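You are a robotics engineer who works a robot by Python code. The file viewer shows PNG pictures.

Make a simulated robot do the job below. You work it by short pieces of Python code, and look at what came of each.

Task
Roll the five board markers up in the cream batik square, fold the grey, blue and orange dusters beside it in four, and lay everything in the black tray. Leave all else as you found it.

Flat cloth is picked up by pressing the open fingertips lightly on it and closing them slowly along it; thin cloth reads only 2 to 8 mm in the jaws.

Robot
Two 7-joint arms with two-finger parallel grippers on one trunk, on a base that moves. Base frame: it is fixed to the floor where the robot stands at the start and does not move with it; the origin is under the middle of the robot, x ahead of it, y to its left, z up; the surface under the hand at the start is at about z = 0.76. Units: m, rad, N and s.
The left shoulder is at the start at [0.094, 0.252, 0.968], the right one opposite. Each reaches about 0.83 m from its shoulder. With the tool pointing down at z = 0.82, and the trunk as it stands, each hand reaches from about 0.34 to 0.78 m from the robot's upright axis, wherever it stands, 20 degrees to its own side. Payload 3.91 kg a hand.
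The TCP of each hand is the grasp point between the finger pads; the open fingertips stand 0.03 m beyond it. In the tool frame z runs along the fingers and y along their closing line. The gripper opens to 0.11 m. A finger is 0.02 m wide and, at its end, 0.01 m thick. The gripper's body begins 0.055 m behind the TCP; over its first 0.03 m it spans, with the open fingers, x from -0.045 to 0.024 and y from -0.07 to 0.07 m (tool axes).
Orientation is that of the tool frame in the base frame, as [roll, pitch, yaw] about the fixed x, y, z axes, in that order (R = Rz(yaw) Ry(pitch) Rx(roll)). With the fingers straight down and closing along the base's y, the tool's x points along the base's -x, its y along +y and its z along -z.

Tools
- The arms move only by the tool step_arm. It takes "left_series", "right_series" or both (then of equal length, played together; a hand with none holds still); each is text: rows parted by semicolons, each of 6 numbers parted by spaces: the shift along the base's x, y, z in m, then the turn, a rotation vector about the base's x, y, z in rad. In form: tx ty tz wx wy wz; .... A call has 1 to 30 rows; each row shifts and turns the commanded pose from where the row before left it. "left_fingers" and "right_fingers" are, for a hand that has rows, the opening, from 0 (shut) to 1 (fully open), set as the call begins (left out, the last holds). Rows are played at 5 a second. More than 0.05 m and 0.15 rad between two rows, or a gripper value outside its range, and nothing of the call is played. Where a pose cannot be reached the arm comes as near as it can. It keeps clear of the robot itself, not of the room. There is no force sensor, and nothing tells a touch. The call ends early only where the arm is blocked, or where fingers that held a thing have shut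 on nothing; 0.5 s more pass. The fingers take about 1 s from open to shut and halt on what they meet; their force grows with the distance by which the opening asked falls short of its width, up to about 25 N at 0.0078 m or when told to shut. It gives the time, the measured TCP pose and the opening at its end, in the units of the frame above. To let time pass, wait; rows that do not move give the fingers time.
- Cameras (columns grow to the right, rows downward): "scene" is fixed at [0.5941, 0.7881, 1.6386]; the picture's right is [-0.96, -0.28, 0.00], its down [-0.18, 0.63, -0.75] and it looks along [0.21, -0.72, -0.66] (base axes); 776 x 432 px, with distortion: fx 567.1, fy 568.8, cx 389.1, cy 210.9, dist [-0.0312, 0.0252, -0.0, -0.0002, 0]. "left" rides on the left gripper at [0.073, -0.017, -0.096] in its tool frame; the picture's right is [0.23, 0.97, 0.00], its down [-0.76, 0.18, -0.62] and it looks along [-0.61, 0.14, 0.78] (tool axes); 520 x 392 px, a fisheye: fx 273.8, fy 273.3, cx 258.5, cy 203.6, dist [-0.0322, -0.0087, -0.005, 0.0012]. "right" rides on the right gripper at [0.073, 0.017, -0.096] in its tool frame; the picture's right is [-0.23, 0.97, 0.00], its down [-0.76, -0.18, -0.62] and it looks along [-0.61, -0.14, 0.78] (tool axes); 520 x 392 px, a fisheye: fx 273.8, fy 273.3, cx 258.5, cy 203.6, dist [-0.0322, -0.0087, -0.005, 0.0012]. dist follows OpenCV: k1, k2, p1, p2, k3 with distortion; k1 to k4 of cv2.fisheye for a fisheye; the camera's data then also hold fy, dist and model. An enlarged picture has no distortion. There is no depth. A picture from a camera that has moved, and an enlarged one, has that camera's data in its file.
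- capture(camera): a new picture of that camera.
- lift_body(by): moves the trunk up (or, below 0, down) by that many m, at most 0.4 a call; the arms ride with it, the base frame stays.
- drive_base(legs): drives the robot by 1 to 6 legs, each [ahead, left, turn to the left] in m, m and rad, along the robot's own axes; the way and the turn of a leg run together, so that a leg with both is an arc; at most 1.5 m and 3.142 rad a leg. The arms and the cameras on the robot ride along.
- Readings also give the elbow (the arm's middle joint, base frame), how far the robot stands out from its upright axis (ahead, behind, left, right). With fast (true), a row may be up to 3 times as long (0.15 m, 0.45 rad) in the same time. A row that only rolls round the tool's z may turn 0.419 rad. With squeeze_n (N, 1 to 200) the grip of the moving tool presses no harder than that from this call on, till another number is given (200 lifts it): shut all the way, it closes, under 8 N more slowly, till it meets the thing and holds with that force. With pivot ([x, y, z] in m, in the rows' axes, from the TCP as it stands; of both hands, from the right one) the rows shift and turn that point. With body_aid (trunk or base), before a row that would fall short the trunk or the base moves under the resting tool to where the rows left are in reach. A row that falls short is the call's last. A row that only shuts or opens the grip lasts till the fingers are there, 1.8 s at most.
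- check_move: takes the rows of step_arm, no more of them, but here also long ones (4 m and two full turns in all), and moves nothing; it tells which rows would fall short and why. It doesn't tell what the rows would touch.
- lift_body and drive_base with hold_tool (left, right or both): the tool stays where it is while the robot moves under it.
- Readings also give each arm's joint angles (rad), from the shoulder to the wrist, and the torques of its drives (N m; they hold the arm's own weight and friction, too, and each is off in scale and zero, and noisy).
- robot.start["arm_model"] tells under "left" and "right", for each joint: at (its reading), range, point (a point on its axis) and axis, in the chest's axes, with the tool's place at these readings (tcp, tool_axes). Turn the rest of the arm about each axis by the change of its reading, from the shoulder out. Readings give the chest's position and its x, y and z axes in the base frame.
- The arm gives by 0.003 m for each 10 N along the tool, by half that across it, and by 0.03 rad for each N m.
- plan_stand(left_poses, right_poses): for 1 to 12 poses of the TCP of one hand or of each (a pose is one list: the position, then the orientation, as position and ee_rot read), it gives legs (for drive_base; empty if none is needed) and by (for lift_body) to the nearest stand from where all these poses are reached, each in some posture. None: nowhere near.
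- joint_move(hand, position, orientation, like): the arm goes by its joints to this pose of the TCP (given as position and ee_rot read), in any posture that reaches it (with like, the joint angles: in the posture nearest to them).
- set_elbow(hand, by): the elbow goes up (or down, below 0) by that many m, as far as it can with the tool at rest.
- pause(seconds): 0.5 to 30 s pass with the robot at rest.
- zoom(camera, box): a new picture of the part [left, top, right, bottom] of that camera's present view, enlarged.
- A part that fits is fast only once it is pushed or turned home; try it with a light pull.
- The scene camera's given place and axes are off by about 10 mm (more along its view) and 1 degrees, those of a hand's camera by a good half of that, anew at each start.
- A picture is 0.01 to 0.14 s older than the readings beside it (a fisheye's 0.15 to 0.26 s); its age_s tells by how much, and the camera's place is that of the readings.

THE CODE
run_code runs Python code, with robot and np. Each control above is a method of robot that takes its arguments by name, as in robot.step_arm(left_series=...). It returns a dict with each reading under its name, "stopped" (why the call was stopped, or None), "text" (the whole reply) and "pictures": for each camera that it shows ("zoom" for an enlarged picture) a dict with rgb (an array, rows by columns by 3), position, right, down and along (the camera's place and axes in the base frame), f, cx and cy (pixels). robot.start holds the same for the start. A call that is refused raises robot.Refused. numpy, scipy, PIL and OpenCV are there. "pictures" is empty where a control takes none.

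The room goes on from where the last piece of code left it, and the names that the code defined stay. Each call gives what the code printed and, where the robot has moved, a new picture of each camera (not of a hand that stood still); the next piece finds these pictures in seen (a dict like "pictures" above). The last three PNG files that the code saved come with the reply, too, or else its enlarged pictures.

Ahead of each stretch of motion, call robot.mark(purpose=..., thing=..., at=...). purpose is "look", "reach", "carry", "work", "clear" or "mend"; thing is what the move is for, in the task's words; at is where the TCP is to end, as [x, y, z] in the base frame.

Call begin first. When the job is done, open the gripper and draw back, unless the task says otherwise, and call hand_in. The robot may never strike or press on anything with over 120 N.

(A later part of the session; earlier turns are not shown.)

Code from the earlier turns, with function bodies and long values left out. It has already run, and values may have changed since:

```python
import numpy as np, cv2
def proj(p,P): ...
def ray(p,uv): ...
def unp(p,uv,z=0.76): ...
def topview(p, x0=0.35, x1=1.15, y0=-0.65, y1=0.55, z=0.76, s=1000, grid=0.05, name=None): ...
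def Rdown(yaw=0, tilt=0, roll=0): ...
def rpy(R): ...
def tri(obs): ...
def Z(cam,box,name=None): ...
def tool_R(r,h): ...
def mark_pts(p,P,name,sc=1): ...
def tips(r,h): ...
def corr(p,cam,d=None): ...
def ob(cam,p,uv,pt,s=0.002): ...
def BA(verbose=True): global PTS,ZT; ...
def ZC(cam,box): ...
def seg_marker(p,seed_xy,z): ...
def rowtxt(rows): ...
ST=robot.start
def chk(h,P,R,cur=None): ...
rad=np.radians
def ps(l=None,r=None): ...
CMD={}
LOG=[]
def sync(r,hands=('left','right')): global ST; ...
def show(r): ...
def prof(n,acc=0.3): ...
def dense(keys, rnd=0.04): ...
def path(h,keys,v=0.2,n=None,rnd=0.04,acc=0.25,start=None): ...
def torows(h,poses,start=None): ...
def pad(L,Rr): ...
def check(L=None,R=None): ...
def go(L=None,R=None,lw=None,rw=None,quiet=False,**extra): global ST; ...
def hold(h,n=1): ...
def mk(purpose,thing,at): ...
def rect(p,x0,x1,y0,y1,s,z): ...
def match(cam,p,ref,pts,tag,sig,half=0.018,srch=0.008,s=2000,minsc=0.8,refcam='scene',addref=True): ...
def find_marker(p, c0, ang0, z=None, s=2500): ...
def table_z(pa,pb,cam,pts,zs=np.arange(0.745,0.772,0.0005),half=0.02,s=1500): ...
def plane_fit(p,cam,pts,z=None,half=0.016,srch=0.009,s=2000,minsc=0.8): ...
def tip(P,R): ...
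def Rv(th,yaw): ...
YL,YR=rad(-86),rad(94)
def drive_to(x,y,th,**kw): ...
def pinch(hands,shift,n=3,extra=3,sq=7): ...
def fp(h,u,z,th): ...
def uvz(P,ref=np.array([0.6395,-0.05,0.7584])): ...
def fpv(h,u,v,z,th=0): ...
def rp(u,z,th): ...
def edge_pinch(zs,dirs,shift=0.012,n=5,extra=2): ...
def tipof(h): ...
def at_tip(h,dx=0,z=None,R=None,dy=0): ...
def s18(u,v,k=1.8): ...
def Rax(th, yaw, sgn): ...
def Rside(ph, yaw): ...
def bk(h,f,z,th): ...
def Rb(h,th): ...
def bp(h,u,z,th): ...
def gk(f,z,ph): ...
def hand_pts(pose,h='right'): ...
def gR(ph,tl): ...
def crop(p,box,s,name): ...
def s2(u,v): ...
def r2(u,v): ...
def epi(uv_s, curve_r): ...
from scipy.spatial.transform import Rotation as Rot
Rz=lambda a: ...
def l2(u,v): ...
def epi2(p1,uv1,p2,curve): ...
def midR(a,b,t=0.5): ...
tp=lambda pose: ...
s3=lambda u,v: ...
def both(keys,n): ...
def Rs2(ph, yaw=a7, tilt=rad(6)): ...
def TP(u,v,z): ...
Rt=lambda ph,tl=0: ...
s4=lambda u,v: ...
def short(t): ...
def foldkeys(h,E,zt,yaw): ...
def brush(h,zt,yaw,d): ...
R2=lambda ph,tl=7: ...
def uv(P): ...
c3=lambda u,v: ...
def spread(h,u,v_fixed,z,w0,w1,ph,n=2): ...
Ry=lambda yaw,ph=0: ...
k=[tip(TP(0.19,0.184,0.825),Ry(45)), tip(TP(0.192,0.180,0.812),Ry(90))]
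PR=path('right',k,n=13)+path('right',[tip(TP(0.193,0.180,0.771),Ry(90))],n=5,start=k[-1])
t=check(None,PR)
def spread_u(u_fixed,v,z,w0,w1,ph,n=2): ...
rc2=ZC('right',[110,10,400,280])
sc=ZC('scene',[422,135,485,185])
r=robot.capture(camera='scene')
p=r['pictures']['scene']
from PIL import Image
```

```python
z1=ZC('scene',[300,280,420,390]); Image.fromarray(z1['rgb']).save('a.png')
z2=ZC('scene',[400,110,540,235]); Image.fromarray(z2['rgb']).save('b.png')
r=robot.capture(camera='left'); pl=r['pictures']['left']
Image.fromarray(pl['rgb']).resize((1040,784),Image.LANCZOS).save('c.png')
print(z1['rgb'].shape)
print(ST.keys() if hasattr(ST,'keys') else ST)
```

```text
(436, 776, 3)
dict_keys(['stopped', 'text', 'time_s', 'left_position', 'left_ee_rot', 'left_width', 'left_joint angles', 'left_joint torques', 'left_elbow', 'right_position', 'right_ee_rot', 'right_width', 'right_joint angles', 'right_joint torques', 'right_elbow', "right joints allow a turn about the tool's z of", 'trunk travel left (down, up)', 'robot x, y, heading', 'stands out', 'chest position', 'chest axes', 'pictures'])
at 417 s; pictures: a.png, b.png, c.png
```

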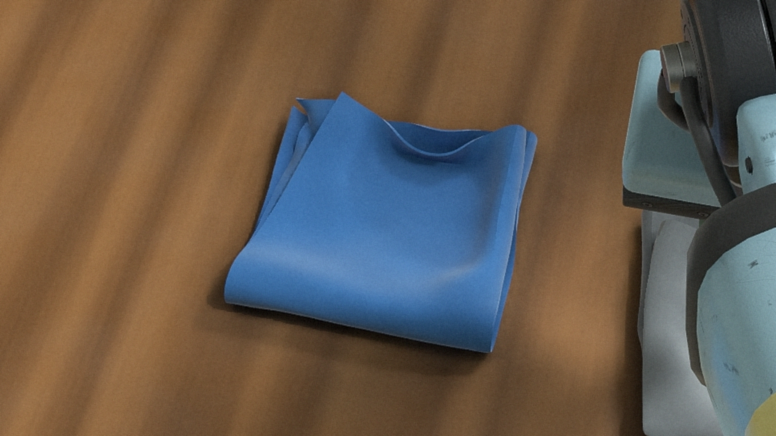

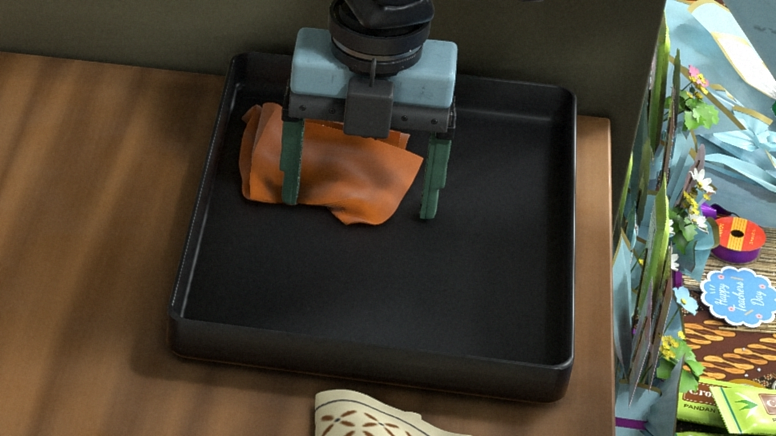

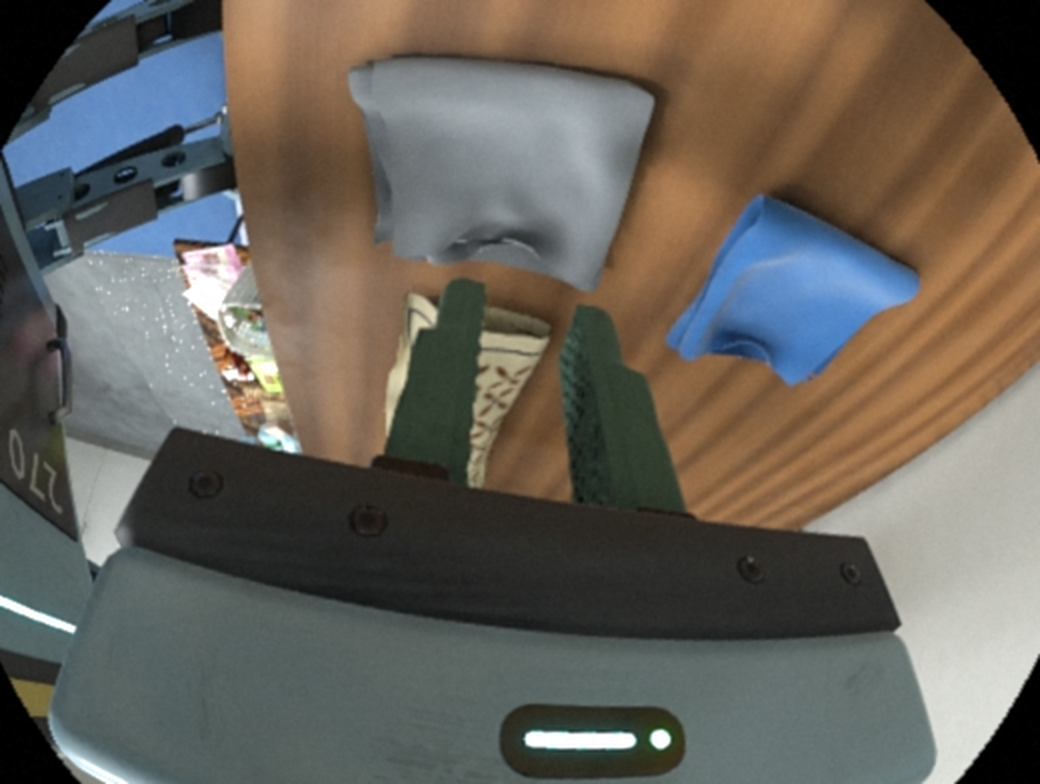

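```python
import dis
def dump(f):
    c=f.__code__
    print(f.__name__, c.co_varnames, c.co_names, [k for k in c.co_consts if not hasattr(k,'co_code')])
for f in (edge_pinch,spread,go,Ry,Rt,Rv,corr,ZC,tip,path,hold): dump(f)
dis.dis(edge_pinch)
for name,px in dict(nearR_bot=(536,135),nearmid_bot=(518,240),nearL_bot=(492,350),nearR_top=(524,128),nearmid_top=(513,235),farL=(224,298),farR=(343,93),farR2=(292,108)).items():
    print(name,[np.round(unp(z1,px,z),4) for z in (0.762,0.772)])
```

```text
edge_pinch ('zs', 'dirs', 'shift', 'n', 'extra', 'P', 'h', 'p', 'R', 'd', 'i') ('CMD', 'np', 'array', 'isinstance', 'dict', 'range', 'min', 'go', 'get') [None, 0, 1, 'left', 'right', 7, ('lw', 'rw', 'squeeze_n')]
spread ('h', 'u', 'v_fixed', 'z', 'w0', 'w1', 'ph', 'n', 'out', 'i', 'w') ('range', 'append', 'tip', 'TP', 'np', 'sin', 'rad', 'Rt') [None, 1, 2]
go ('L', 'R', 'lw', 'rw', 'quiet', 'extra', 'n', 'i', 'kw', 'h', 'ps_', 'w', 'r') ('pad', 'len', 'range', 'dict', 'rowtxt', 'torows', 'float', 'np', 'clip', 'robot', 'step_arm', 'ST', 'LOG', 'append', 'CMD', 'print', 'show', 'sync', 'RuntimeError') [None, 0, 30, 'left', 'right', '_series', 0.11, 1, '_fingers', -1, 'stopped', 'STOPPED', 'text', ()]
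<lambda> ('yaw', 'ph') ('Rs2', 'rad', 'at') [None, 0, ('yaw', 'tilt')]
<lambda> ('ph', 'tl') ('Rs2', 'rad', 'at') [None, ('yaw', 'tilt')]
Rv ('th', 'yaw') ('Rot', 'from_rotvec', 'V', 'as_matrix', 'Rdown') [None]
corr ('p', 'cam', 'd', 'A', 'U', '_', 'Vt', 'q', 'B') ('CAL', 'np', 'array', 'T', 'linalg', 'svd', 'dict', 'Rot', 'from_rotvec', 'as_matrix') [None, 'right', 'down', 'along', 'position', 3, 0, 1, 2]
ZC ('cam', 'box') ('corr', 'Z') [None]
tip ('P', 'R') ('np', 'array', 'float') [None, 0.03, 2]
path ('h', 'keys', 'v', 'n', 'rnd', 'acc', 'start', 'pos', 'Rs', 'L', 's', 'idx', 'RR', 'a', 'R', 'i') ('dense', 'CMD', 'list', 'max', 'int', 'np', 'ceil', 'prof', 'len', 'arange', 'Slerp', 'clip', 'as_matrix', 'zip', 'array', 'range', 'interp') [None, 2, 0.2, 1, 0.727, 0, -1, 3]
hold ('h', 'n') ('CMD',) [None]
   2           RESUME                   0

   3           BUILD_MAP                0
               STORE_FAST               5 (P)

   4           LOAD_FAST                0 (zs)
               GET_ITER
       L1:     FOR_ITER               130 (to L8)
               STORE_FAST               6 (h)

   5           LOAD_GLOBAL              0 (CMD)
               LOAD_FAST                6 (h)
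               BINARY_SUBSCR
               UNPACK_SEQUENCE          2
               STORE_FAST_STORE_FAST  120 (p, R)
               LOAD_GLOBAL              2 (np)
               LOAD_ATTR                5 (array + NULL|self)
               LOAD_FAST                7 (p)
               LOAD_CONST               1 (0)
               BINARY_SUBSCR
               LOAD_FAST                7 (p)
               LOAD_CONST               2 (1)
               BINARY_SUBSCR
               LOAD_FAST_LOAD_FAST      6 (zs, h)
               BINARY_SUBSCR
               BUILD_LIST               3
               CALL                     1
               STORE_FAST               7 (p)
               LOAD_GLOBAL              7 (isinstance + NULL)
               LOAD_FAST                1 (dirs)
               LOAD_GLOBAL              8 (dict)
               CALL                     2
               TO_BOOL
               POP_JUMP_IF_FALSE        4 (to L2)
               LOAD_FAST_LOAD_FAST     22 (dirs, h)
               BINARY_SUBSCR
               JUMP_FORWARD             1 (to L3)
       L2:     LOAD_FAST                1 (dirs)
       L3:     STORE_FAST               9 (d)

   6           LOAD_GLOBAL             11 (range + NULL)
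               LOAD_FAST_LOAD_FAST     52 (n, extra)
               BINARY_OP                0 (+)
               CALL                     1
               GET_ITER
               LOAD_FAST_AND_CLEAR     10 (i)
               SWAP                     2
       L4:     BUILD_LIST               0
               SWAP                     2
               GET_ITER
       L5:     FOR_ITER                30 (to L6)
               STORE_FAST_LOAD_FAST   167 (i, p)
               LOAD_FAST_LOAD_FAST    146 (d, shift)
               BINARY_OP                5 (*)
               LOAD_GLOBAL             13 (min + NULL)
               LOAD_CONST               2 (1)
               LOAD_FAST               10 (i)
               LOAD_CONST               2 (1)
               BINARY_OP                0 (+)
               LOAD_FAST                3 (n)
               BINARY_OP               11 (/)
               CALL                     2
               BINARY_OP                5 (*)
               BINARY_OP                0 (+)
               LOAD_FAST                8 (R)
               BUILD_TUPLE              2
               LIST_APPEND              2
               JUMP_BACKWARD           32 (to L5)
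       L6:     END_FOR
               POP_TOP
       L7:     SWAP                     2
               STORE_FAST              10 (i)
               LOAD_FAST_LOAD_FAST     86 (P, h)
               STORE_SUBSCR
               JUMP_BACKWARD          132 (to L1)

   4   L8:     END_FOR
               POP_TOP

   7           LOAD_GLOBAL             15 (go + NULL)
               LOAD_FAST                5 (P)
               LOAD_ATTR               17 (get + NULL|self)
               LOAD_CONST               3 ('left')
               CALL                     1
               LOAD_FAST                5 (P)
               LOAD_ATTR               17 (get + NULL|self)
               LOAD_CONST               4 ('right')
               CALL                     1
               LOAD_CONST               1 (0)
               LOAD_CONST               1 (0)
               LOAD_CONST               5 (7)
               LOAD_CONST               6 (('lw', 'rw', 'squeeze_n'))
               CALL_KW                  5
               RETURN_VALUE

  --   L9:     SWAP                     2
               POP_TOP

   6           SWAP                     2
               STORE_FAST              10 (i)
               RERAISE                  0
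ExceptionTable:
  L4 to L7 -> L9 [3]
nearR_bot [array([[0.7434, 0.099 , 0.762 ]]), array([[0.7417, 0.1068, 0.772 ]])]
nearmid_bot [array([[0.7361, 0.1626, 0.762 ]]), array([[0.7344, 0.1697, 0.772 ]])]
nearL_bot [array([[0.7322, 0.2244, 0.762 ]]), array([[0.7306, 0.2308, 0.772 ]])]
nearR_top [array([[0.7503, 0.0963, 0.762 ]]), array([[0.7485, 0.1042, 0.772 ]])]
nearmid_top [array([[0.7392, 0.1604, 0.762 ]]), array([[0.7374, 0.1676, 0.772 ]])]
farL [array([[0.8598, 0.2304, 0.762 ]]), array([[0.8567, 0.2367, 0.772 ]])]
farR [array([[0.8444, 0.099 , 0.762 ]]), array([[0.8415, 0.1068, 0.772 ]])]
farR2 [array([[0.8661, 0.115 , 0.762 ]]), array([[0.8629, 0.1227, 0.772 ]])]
at 417 s; pictures: none, as the robot has not moved
```

```python
nb=np.array([np.cos(rad(5.2)),np.sin(rad(5.2)),0])
Eb=np.array([0.736,0.166,0])
Rb=Ry(90.4,-3.5)
print(Rb)
w0=0.044
Tb=Eb+nb*(w0/2-0.006)
p0,R0=CMD['right']
keysR=[(p0+[0,0,0.035],R0),(p0+[0.005,0.03,0.085],R0),tip([0.745,0.06,0.86],Rb),tip([Tb[0],Tb[1],0.812],Rb)]
PR=path('right',keysR,v=0.22)
RL=Rdown(YL,rad(28))
PL=path('left',[(np.array([0.52,0.365,0.935]),RL)],v=0.15)
print(len(PR),len(PL))
print(short(check(PL,PR)) if False else check(PL,PR))
```

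```text
[[ 9.06325802e-02 -9.94026873e-01  6.07972881e-02]
 [-9.95884399e-01 -9.04635322e-02  5.53298666e-03]
 [-7.74613203e-18 -6.10485395e-02 -9.98134798e-01]]
18 7
right hand would fall short: row 17 (row 17: the arm would meet the robot's body; short by 0.011 m and 0.0 rad; no clear posture reaches the last pose from here; it does with the base 0.1 m ahead and 0.0 to the left; it does with the tool turned by [0.017, -0.262, 0.0] rad about the base axes; with body_aid the robot looks for a place from which the rows are in reach)
at 417 s; pictures: scene
```

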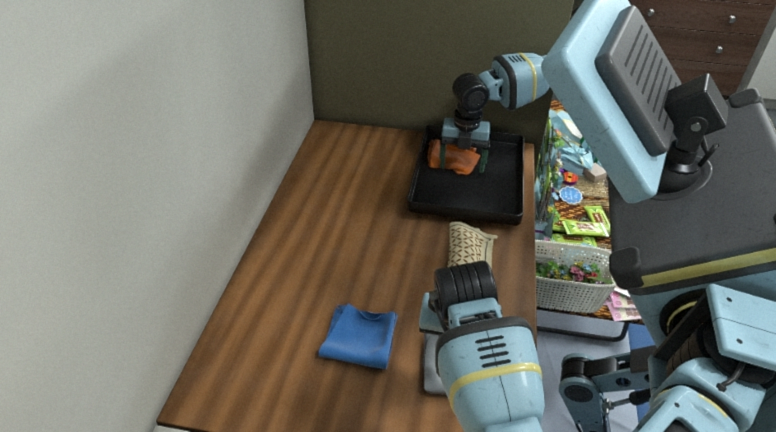

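```python
def chk_shift(s,keys):
    d=np.array([0,-s,0])
    ks=[(p+d,R) for p,R in keys]
    P=path('right',[(p0+[0,0,0.06],R0)]+ks,v=0.3)
    from numpy import array
    rows=rowtxt(torows('right',P)) if False else None
    return P
import io,contextlib
keysT=[tip([0.745,0.06,0.86],Rb),tip([Tb[0],Tb[1],0.812],Rb),tip([Tb[0]+0.02,Tb[1],0.765],Ry(90.4,-12)),tip([0.80,0.17,0.90],Ry(90.4,-5)),tip([0.79,0.12,0.935],Ry(90.4,-5))]
for s in (0.04,0.06,0.08,0.10):
    P=chk_shift(s,keysT)
    print(s,len(P),check(None,P[:30]))
```

```text
0.04 18 every row is in reach
0.06 18 every row is in reach
0.08 17 every row is in reach
0.1 17 every row is in reach
at 417 s; pictures: scene
```

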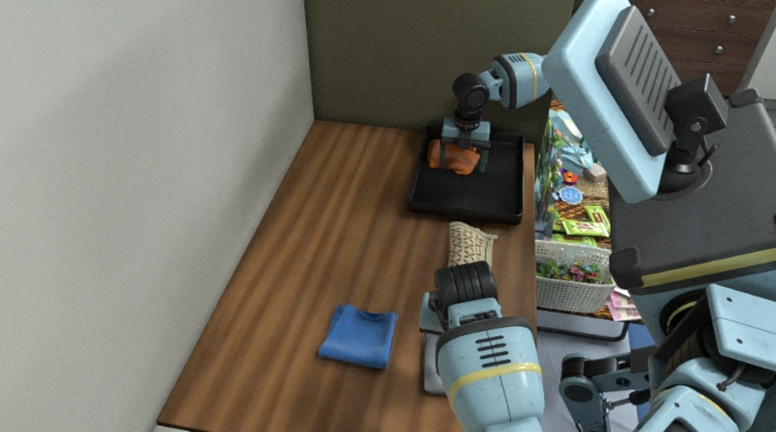

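```python
print(ST['left_elbow'],ST['right_elbow'])
mk('clear','orange duster',list(p0+[0,0,0.04]))
PRa=path('right',[(p0+[0,0,0.035],R0)],n=3)
go(None,PRa,quiet=True)
mk('reach','blue duster',list(tip([Tb[0],Tb[1],0.812],Rb)[0]))
PR=path('right',[(p0+[0.005,0.04,0.085],R0),tip([0.745,-0.04,0.86],Rb),tip([Tb[0],Tb[1]-0.10,0.825],Rb)],v=0.22)
PL=path('left',[(np.array([0.54,0.26,0.935]),Rdown(YL,rad(26)))],v=0.12)
r=go(PL,PR,rw=0.044)
print(ST['left_elbow'],ST['right_elbow'],ST['robot x, y, heading'])
```

```text
[0.454, 0.559, 1.0529] [0.4189, -0.5271, 1.037]
left [0.5391, 0.2598, 0.9337] err [-0.9 -0.2 -1.3] rot [ 0.2 -0.4  0.3] w 0.0239 elb [0.37, 0.598, 1.045] 
   q [2.328, 1.365, -1.421, 2.443, 1.995, -1.321, -0.401] tq [3.99, -0.28, 6.26, -3.5, 0.22, 0.64, -0.23]
right [0.7502, 0.0682, 0.8572] err [0.1 0.9 2.3] rot [ 0.  -0.1  0. ] w 0.0437 elb [0.6061, -0.21, 1.0718] 
   q [2.325, 0.044, -1.731, 1.286, 1.707, -1.442, -0.435] tq [17.81, -0.01, 10.16, -2.22, 0.04, 0.16, -0.32]
t 421.3 stopped None base [0.1926, 0.0285, 0.007] chest [0.2585, 0.0263, 1.0369]
[0.37, 0.598, 1.045] [0.6061, -0.21, 1.0718] [0.1926, 0.0285, 0.007]
at 421 s; pictures: scene, right, left
```

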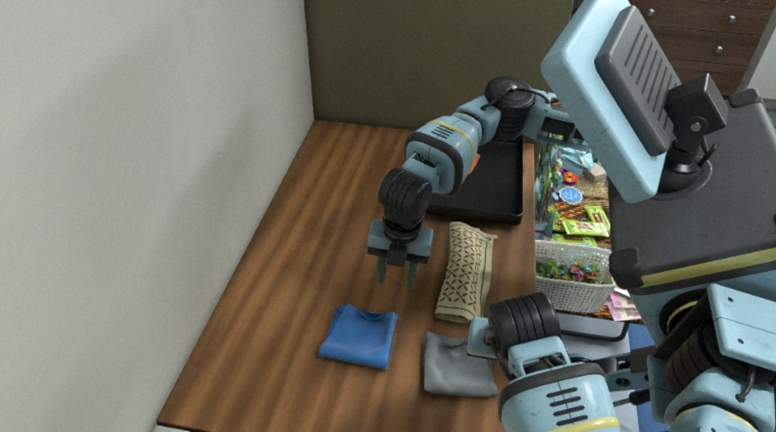

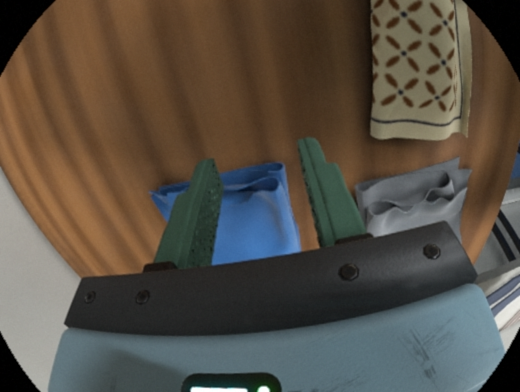

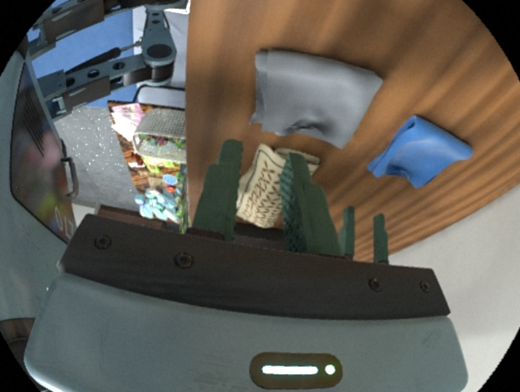

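```python
za=ZC('right',[200,140,320,240]); Image.fromarray(za['rgb']).save('a.png')
zb=ZC('right',[345,140,485,245]); Image.fromarray(zb['rgb']).save('b.png')
zc=ZC('scene',[405,315,515,410]); Image.fromarray(zc['rgb']).save('c.png')
print(za['rgb'].shape)
```

```text
(520, 520, 3)
at 421 s; pictures: a.png, b.png, c.png
```

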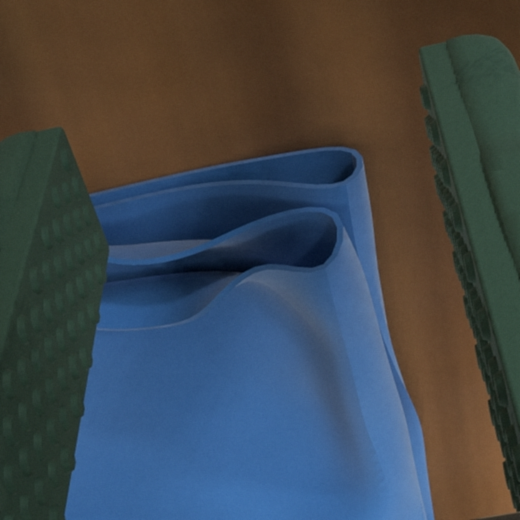

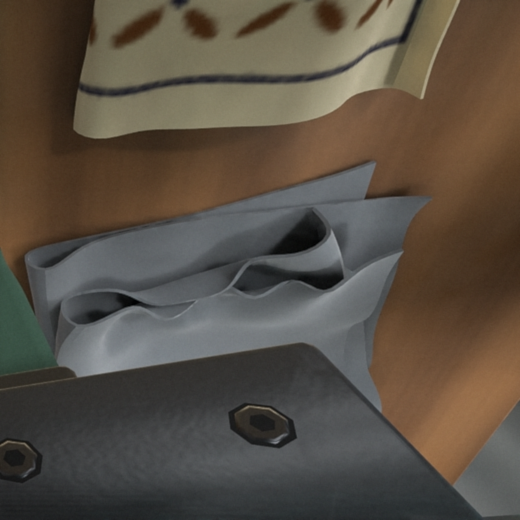

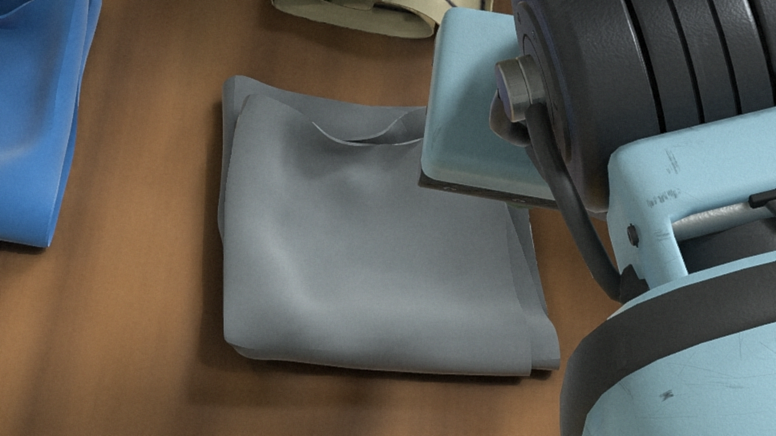

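```python
mk('reach','blue duster',list(tip([Tb[0],Tb[1],0.825],Rb)[0]))
r=drive_to(0.1926,0.1275,0.007)
show(r)
print(CMD['right'][0],CMD['left'][0])
za=ZC('right',[200,110,350,260]); Image.fromarray(za['rgb']).save('a.png')
zc=ZC('scene',[300,250,440,390]); Image.fromarray(zc['rgb']).save('b.png')
```

```text
left [0.5395, 0.3575, 0.9337] err [0. 0. 0.] rot [0. 0. 0.] w 0.0239 elb [0.3701, 0.6961, 1.0453] 
   q [2.328, 1.365, -1.421, 2.443, 1.995, -1.321, -0.401] tq [4.54, -0.88, 6.23, -3.95, 0.07, 0.5, -0.08]
right [0.7507, 0.1657, 0.8564] err [0. 0. 0.] rot [0. 0. 0.] w 0.0437 elb [0.6071, -0.1129, 1.0721] 
   q [2.325, 0.047, -1.733, 1.292, 1.705, -1.438, -0.433] tq [17.82, -0.15, 10.09, -2.39, 0.16, 0.18, -0.33]
t 422.9 stopped None base [0.1914, 0.1231, 0.003] chest [0.2592, 0.1238, 1.0368]
left [0.5395, 0.3575, 0.9337] err [0. 0. 0.] rot [0. 0. 0.] w 0.0239 elb [0.3701, 0.6961, 1.0453] 
   q [2.328, 1.365, -1.421, 2.443, 1.995, -1.321, -0.401] tq [4.54, -0.88, 6.23, -3.95, 0.07, 0.5, -0.08]
right [0.7507, 0.1657, 0.8564] err [0. 0. 0.] rot [0. 0. 0.] w 0.0437 elb [0.6071, -0.1129, 1.0721] 
   q [2.325, 0.047, -1.733, 1.292, 1.705, -1.438, -0.433] tq [17.82, -0.15, 10.09, -2.39, 0.16, 0.18, -0.33]
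t 422.9 stopped None base [0.1914, 0.1231, 0.003] chest [0.2592, 0.1238, 1.0368]
[0.7507 0.1657 0.8564] [0.5395 0.3575 0.9337]
at 423 s; pictures: scene, right, left, a.png, b.png
```

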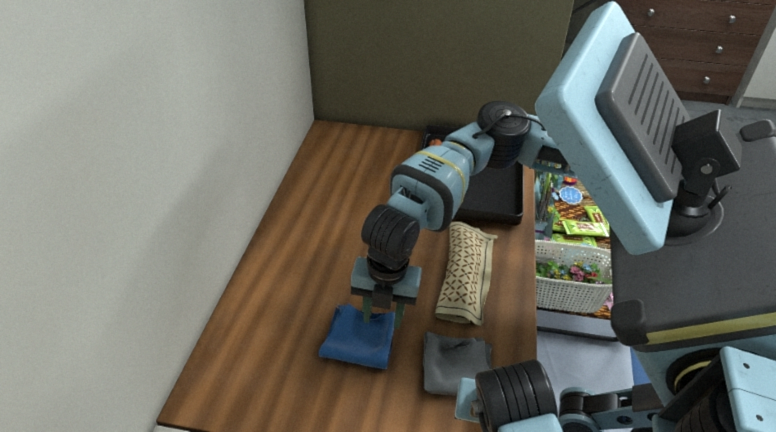

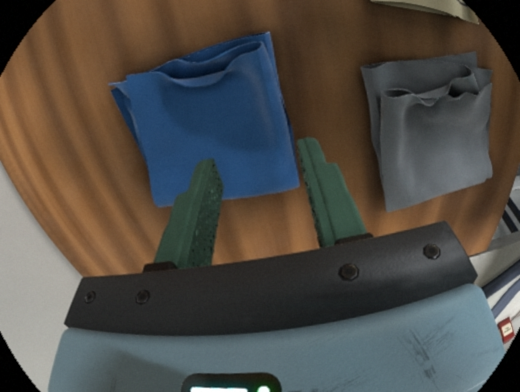

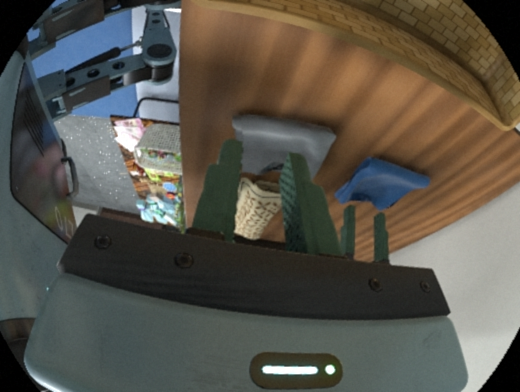

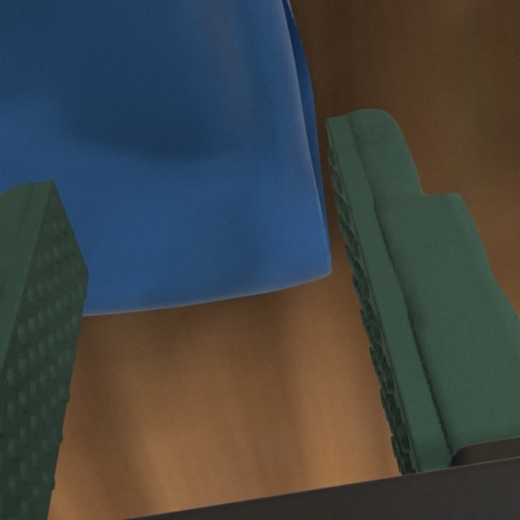

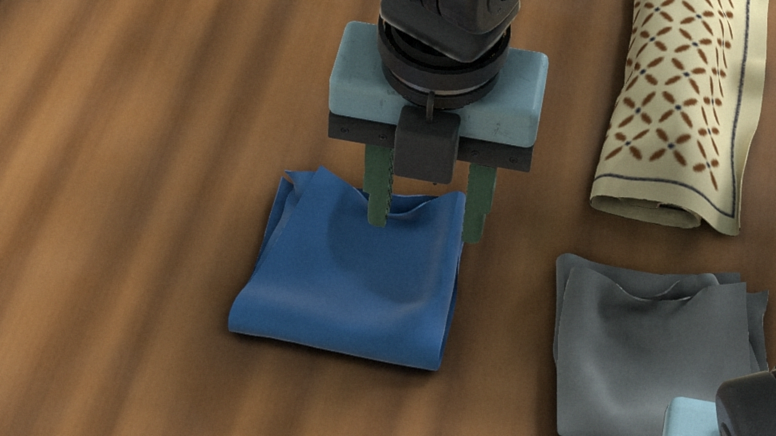

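```python
zr=ZC('right',[90,10,330,230]); 
pr=corr(seen['right'],'right')
topview(zr,0.70,0.90,0.07,0.27,z=0.768,s=4000,grid=0.02,name='a.png')
zg=ZC('right',[345,35,515,225])
topview(zg,0.50,0.72,0.07,0.29,z=0.768,s=3600,grid=0.02,name='b.png')
P,R=tipof('right'),CMD['right'][1]
print(P)
for s in (-1,1):
    q=np.array(P)+R[:,1]*s*0.022
    print(q,proj(za,q), proj(za,q+R[:,0]*0.01))
```

```text
[0.75262279 0.16593713 0.82646262]
[0.77448474 0.16794678 0.82788267] [[ 73.43727306 218.28055941]] [[ 53.47331584 166.0956756 ]]
[0.73076084 0.16392748 0.82504257] [[334.55728802 163.08262174]] [[325.32196749 105.90411232]]
at 423 s; pictures: a.png, b.png
```

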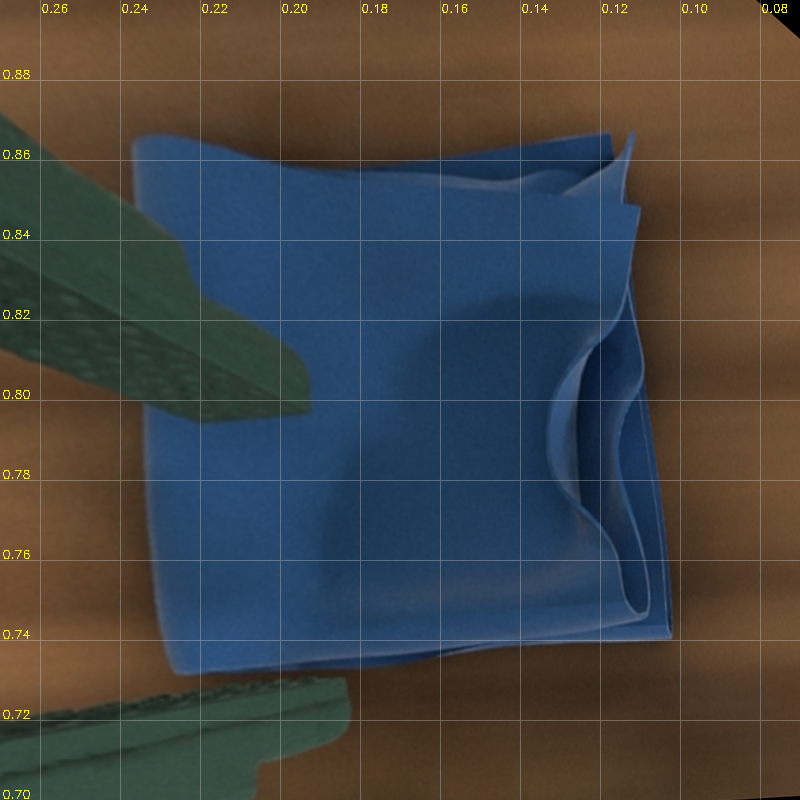

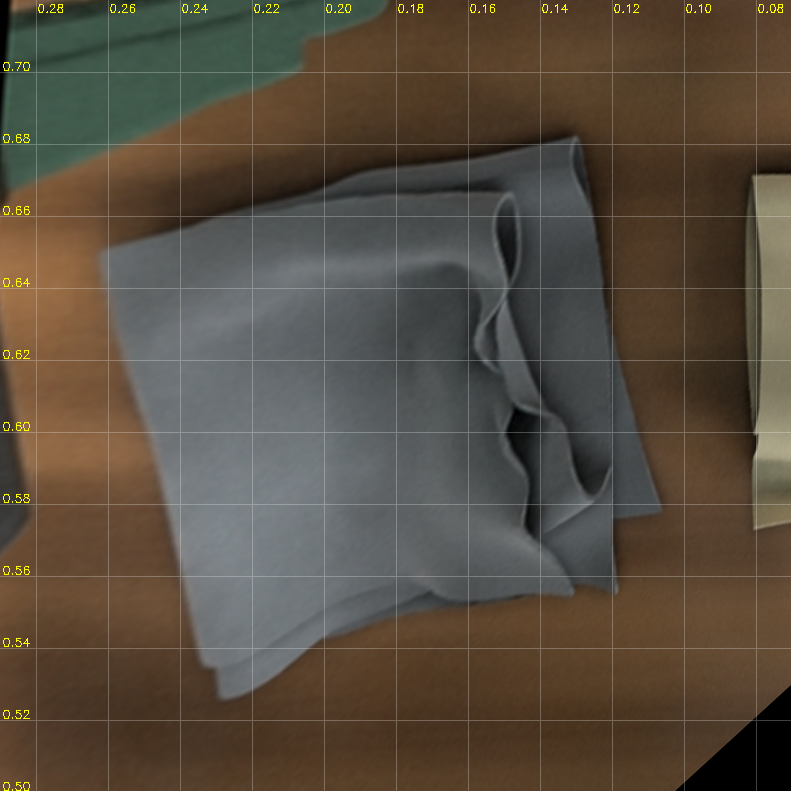

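```python
Tb=np.array([0.7518,0.1675,0])
mk('reach','blue duster',list(tip([Tb[0],Tb[1],0.765],Rb)[0]))
PR=path('right',[tip([Tb[0],Tb[1],0.765],Rb)],n=6)
r=go(None,PR)
za=ZC('right',[170,90,350,250]); Image.fromarray(za['rgb']).save('a.png')
zc=ZC('scene',[310,280,420,380]); Image.fromarray(zc['rgb']).save('b.png')
zl=ZC('left',[325,140,435,225]); Image.fromarray(zl['rgb']).save('c.png')
```

```text
left [0.5395, 0.3582, 0.9336] err [ 0.   0.7 -0.1] rot [ 0.1  0.  -0.1] w 0.0239 elb [0.37, 0.6971, 1.045] 
   q [2.328, 1.365, -1.421, 2.443, 1.995, -1.321, -0.401] tq [3.91, -0.44, 6.33, -4.5, 0.17, 0.58, -0.15]
right [0.7501, 0.1677, 0.7958] err [0.1 0.4 0.9] rot [ 0.1 -0.2  0.1] w 0.0437 elb [0.6101, -0.1099, 1.0369] 
   q [2.222, 0.038, -1.773, 1.285, 1.618, -1.365, -0.417] tq [16.94, -0.92, 9.12, -1.7, 0.17, 0.13, -0.31]
t 424.3 stopped None base [0.1914, 0.1235, 0.003] chest [0.2592, 0.1246, 1.0368]
at 424 s; pictures: scene, right, a.png, b.png, c.png
```

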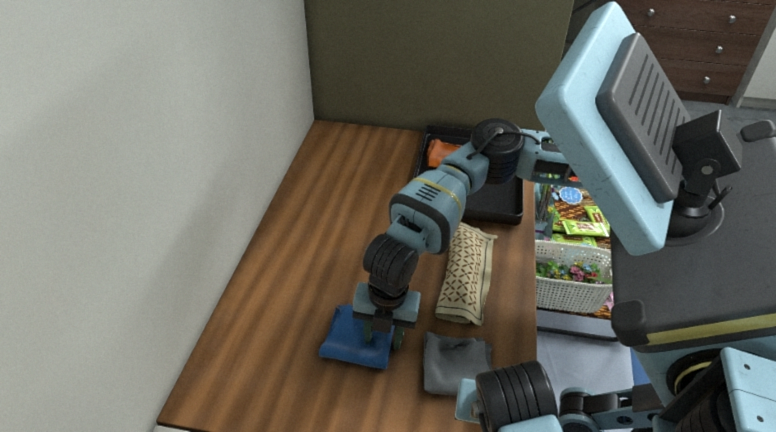

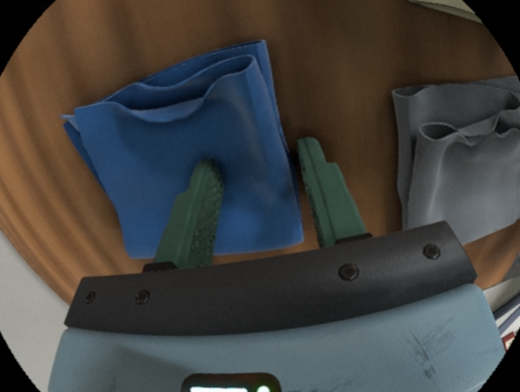

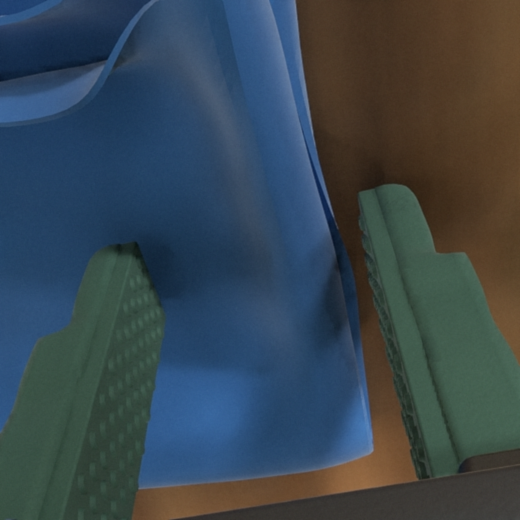

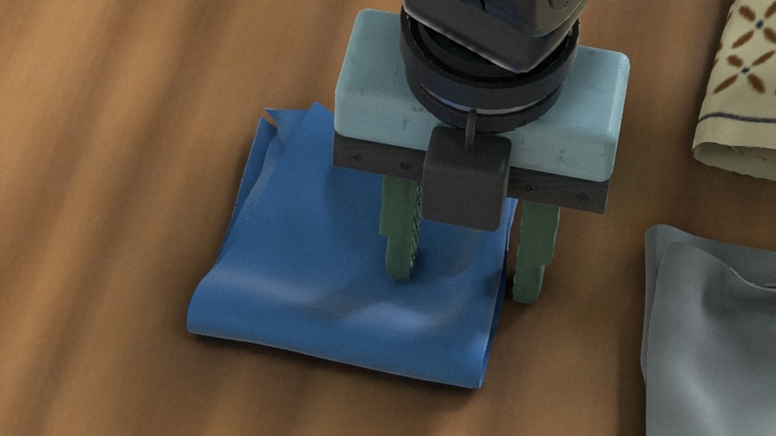

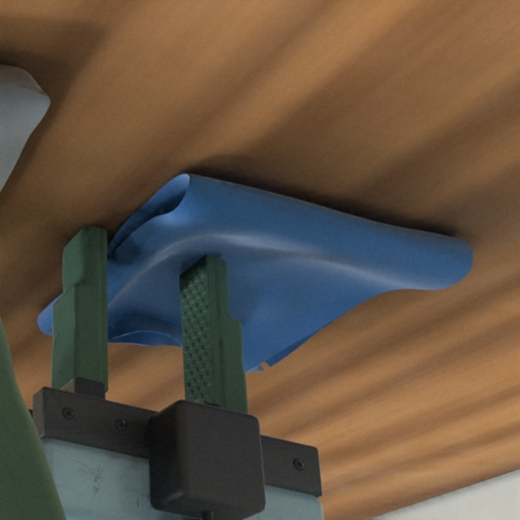

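```python
PR=path('right',[tip([Tb[0],Tb[1],0.760],Rb)],n=2)
r=go(None,PR)
za=ZC('right',[170,90,350,250]); Image.fromarray(za['rgb']).save('a.png')
zc=ZC('scene',[350,310,415,365]); Image.fromarray(zc['rgb']).save('b.png')
zl=ZC('left',[325,150,405,215]); Image.fromarray(zl['rgb'][::-1,::-1]).save('c.png')
```

```text
left [0.5386, 0.3579, 0.9337] err [-0.9  0.4  0. ] rot [ 0.1  0.  -0.1] w 0.0239 elb [0.37, 0.6971, 1.045] 
   q [2.328, 1.365, -1.421, 2.443, 1.995, -1.321, -0.401] tq [4.63, -0.26, 6.75, -4.41, 0.27, 0.49, -0.09]
right [0.7502, 0.1677, 0.7955] err [0.2 0.4 5.6] rot [ 0.  -0.1  0.1] w 0.0437 elb [0.6101, -0.1081, 1.0399] 
   q [2.234, 0.031, -1.796, 1.278, 1.641, -1.351, -0.422] tq [12.74, -1.39, 6.13, -1.57, 0.33, 0.52, -0.28]
t 424.9 stopped None base [0.1913, 0.1235, 0.003] chest [0.2583, 0.1245, 1.0367]
at 425 s; pictures: scene, a.png, b.png, c.png
```

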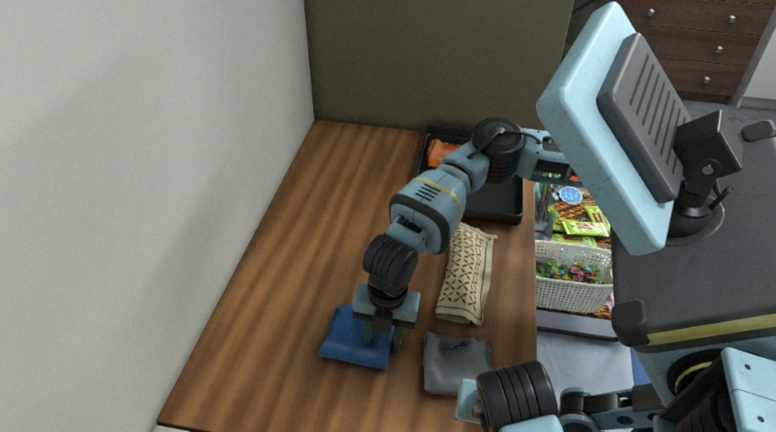

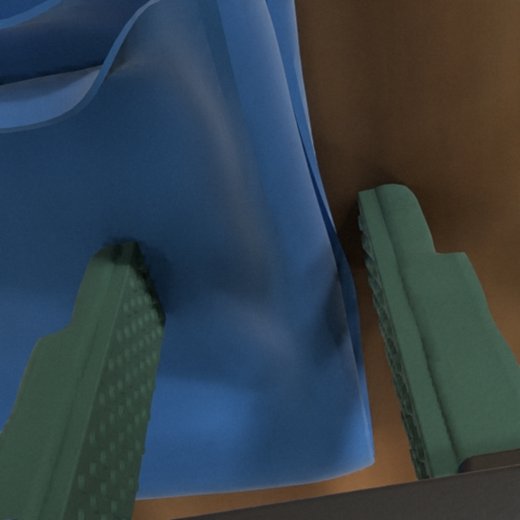

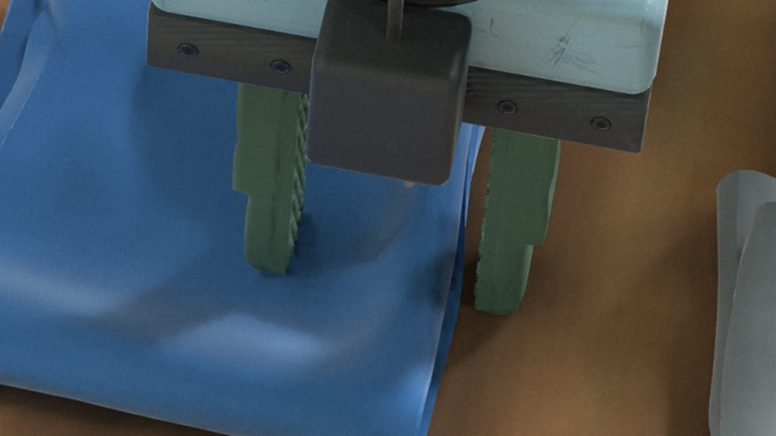

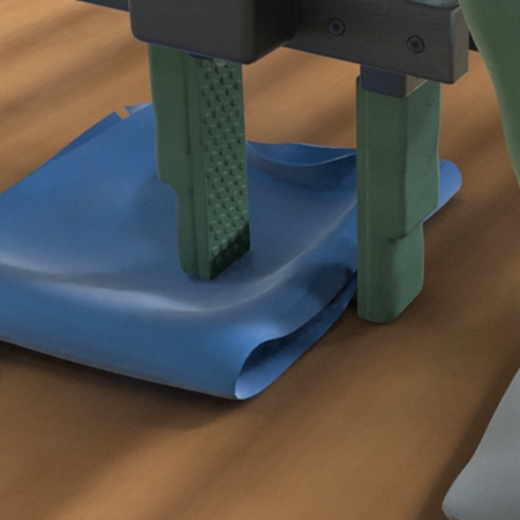

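```python
AM=robot.start['arm_model']
def jac(h,st):
    m=AM[h]; q=np.array(st[h+'_joint angles'])
    js=m['joints'] if 'joints' in m else None
    return m
m=AM['right']; print(type(m), m.keys() if hasattr(m,'keys') else m)
print(str(m)[:1200])
print(ST['chest axes'])
print(len(LOG), type(LOG[-1]))
```

```text
<class 'dict'> dict_keys(['at', 'range', 'point', 'axis', 'slides', 'tcp', 'tool_axes'])
{'at': [2.14431, 0.73321, -1.05331, 2.03261, 1.72369, -2.01551, 1.31214], 'range': [[-1.15192, 2.96706], [-0.40143, 2.56563], [-2.56563, 2.56563], [0.03491, 2.51327], [-2.86234, 2.86234], [-2.00713, 2.00713], [-3.00197, 3.00197]], 'point': [[0.02, -0.182, 0.0], [0.02, -0.252, 0.0], [0.0823, -0.3188, 0.0403], [0.2343, -0.4554, 0.1561], [0.2461, -0.3786, 0.2234], [0.2291, -0.1955, 0.3226], [0.2629, -0.1959, 0.2792]], 'axis': [[0.0, -1.0, 0.0], [0.5426, 0.0, -0.84], [0.6241, -0.6693, 0.4032], [-0.7497, -0.3676, 0.5504], [-0.081, 0.8763, 0.475], [0.7634, -0.2519, 0.5948], [0.6134, -0.0063, -0.7898]], 'slides': [False, False, False, False, False, False, False], 'tcp': [0.3457, -0.1967, 0.1726], 'tool_axes': [[-0.7898, -0.0041, -0.6133], [0.0006, 1.0, -0.0074], [0.6134, -0.0063, -0.7898]]}
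[[0.8261, 0.0016, -0.5634], [-0.0018, 1.0, 0.0001], [0.5634, 0.0009, 0.8262]]
187 <class 'dict'>
at 425 s; pictures: none, as the robot has not moved
```

```python
def jaxes(h,st):
    m=AM[h]; q=np.array(st[h+'_joint angles']); dq=q-np.array(m['at'])
    pts=[np.array(p,float) for p in m['point']]; ax=[np.array(a,float)/np.linalg.norm(a) for a in m['axis']]; tcp=np.array(m['tcp'],float)
    for i in range(7):
        Ri=Rot.from_rotvec(ax[i]*dq[i]).as_matrix()
        for j in range(i+1,7):
            pts[j]=pts[i]+Ri@(pts[j]-pts[i]); ax[j]=Ri@ax[j]
        tcp=pts[i]+Ri@(tcp-pts[i])
    C=np.array(st['chest axes']).T; c=np.array(st['chest position'])
    pts=[c+C@p for p in pts]; ax=[C@a for a in ax]; tcp=c+C@tcp
    off=np.array(st[h+'_position'])-tcp
    return [p+off for p in pts],ax,off
pts,ax,off=jaxes('right',ST); print(off)
d=np.array(LOG[-1]['right_joint torques'])-np.array(LOG[-2]['right_joint torques'])
print(d)
P=np.array(tipof('right')); R=CMD['right'][1]
for nm,s in (('inner',-0.024),('mid',0),('outer',0.03)):
    c=P+R[:,1]*s
    A=np.array([-np.cross(a,c-p) for p,a in zip(pts,ax)])
    W=1/np.array([0.6,0.6,0.4,0.4,0.12,0.12,0.12])
    F=np.linalg.lstsq(A*W[:,None],d*W,rcond=None)[0]
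    print(nm,np.round(F,1),np.round(A@F-d,2),np.round(np.linalg.norm((A@F-d)*W),2), 'pure z:',np.round(A[:,2]*8.5,2))
print(np.round(ax,2))
```

```text
[ 5.36518772e-04 -6.06979217e-05  2.21145567e-04]
[-4.2  -0.47 -2.99  0.13  0.16  0.39  0.03]
inner [-1.7 -1.8 10.3] [-0.47 -0.06  0.31  0.09 -0.06 -0.04 -0.07] 1.39 pure z: [-4.25 -0.16 -2.64  0.45  0.28 -0.13  0.  ]
mid [-0.8 -1.6 10.2] [-0.44 -0.22  0.32  0.28 -0.09 -0.04 -0.03] 1.59 pure z: [-4.05 -0.16 -2.62  0.4   0.1  -0.04  0.  ]
outer [ 0.3 -1.4 10. ] [-0.34 -0.4   0.36  0.51 -0.13 -0.05  0.01] 2.14 pure z: [-3.8  -0.16 -2.59  0.34 -0.12  0.06  0.  ]
[[ 0.   -1.   -0.  ]
 [ 0.06  0.   -1.  ]
 [ 1.   -0.03  0.06]
 [-0.06  0.22  0.97]
 [ 0.33  0.92 -0.19]
 [ 0.94 -0.32  0.06]
 [ 0.06  0.01 -1.  ]]
at 425 s; pictures: none, as the robot has not moved
```

```python
prev=None
for i,e in enumerate(LOG):
    if prev is not None:
        for h in ('left','right'):
            a,b=prev[h+'_width'],e[h+'_width']
            if a-b>0.008 and b<0.014:
                print(i,h,round(a,4),'->',round(b,4),'dt',round(e['time_s']-prev['time_s'],2),'next',LOG[min(i+1,len(LOG)-1)][h+'_width'],'shift',np.round((np.array(e[h+'_position'])-prev[h+'_position'])*1000,1))
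    prev=e
```

```text
35 right 0.0143 -> 0.0 dt 1.8 next 0.04 shift [-86.9 -47.2  63.1]
46 left 0.032 -> 0.0096 dt 1.8 next 0.0018 shift [13.5  0.5  0.3]
46 right 0.0317 -> 0.0065 dt 1.8 next 0.0018 shift [13.1  1.   0. ]
52 left 0.0138 -> 0.0 dt 1.9 next 0.0 shift [-92.   -9.9 -53.7]
52 right 0.0138 -> 0.0 dt 1.9 next 0.0 shift [-86.2  -8.5 -53.1]
56 left 0.0239 -> 0.0 dt 1.5 next 0.0 shift [-9.5 -1.1 -0.2]
56 right 0.0239 -> 0.0018 dt 1.5 next 0.0018 shift [-9.3 -0.3  0.1]
60 left 0.0281 -> 0.0021 dt 1.5 next 0.0018 shift [-12.2  -1.9  -0.3]
71 left 0.027 -> 0.0029 dt 1.8 next 0.0026 shift [-12.7  -1.5   0.1]
71 right 0.0281 -> 0.0047 dt 1.8 next 0.0026 shift [-13.   -0.8  -0.1]
77 left 0.0125 -> 0.0021 dt 4.2 next 0.0021 shift [ -1.5 -30.7  20.1]
80 right 0.0364 -> 0.0104 dt 2.0 next 0.0104 shift [-5.4 -0.6  0.7]
92 right 0.0343 -> 0.0052 dt 2.2 next 0.0039 shift [  2.8 -12.1   0.5]
100 left 0.0278 -> 0.0023 dt 1.8 next 0.0026 shift [11.2  1.4  0.4]
100 right 0.0281 -> 0.0029 dt 1.8 next 0.0026 shift [11.9  0.5  0.1]
109 right 0.0296 -> 0.0044 dt 2.0 next 0.0044 shift [  0.5 -11.6   0.1]
117 right 0.0299 -> 0.0042 dt 1.7 next 0.0029 shift [ 7.1 -8.8  0.3]
122 left 0.0361 -> 0.0021 dt 1.9 next 0.0021 shift [ 0.3  0.1 -0.2]
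130 right 0.0299 -> 0.0047 dt 1.7 next 0.0049 shift [  1.5 -11.6  -0.2]
144 left 0.0369 -> 0.0021 dt 1.9 next 0.0021 shift [ 0.1 -0.1  0. ]
150 right 0.0356 -> 0.0021 dt 2.3 next 0.0021 shift [ 0.1 -0.1  0. ]
157 right 0.0299 -> 0.0096 dt 1.9 next 0.0047 shift [  0.5 -11.8  -0.4]
166 right 0.0205 -> 0.0039 dt 1.0 next 0.0039 shift [ 0.1 -1.9  0. ]
176 right 0.0458 -> 0.0047 dt 2.0 next 0.0442 shift [ 12.1 -61.6 -59.1]
180 right 0.0884 -> 0.0052 dt 4.0 next 0.045 shift [  3.3   7.9 -37.7]
at 425 s; pictures: none, as the robot has not moved
```

```python
def clamp_pose(I,w,yaw,sgn,dz=0.003,phmax=10):
    # sgn=+1: clamp finger on far side (fingers lean away from robot)
    ph=min(phmax,np.degrees(np.arcsin(min(1,dz/(w+0.007)))))
    R=Ry(yaw,-sgn*ph)
    c=np.array(I)+sgn*R[:,1]*w/2
    return tip(c,R)
Ib=np.array(tipof('right'))-CMD['right'][1][:,1]*0.022
print(Ib, tipof('right'))
Ib=np.array([Tb[0],Tb[1],0.760])-Rb[:,1]*0.022; Ib[2]=0.7628
print(Ib)
mk('work','blue duster',list(clamp_pose(Ib,0.005,90.4,1)[0]))
for wf,wa in ((0.0405,0.037),(0.0335,0.030),(0.0265,0.023)):
    r=go(None,[clamp_pose(Ib,wa,90.4,1)],rw=wf,quiet=True,squeeze_n=20)
    print(r['right_width'],np.round((np.array(r['right_position'])-CMD['right'][0])*1000,1),r['right_joint torques'],r['time_s'])
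za=ZC('right',[170,90,350,250]); Image.fromarray(za['rgb']).save('a.png')
zc=ZC('scene',[335,300,415,372]); Image.fromarray(zc['rgb']).save('b.png')
zl=ZC('left',[325,150,405,215]); Image.fromarray(zl['rgb'][::-1,::-1]).save('c.png')
```

```text
[0.77366859 0.1694902  0.76134307] [0.7518 0.1675 0.76  ]
[0.77366859 0.1694902  0.7628    ]
0.0406 [-1.4  0.9  4.2] [14.42, -1.07, 7.7, -2.86, -0.05, 0.57, -0.35] 425.6
0.032 [-1.6  0.9  4.4] [15.0, -0.49, 7.48, -2.85, -0.26, 0.48, -0.34] 426.3
0.0257 [-2.2  1.4  4.3] [14.96, -0.79, 7.33, -3.57, -0.55, 0.56, -0.39] 426.8
at 427 s; pictures: scene, right, a.png, b.png, c.png
```

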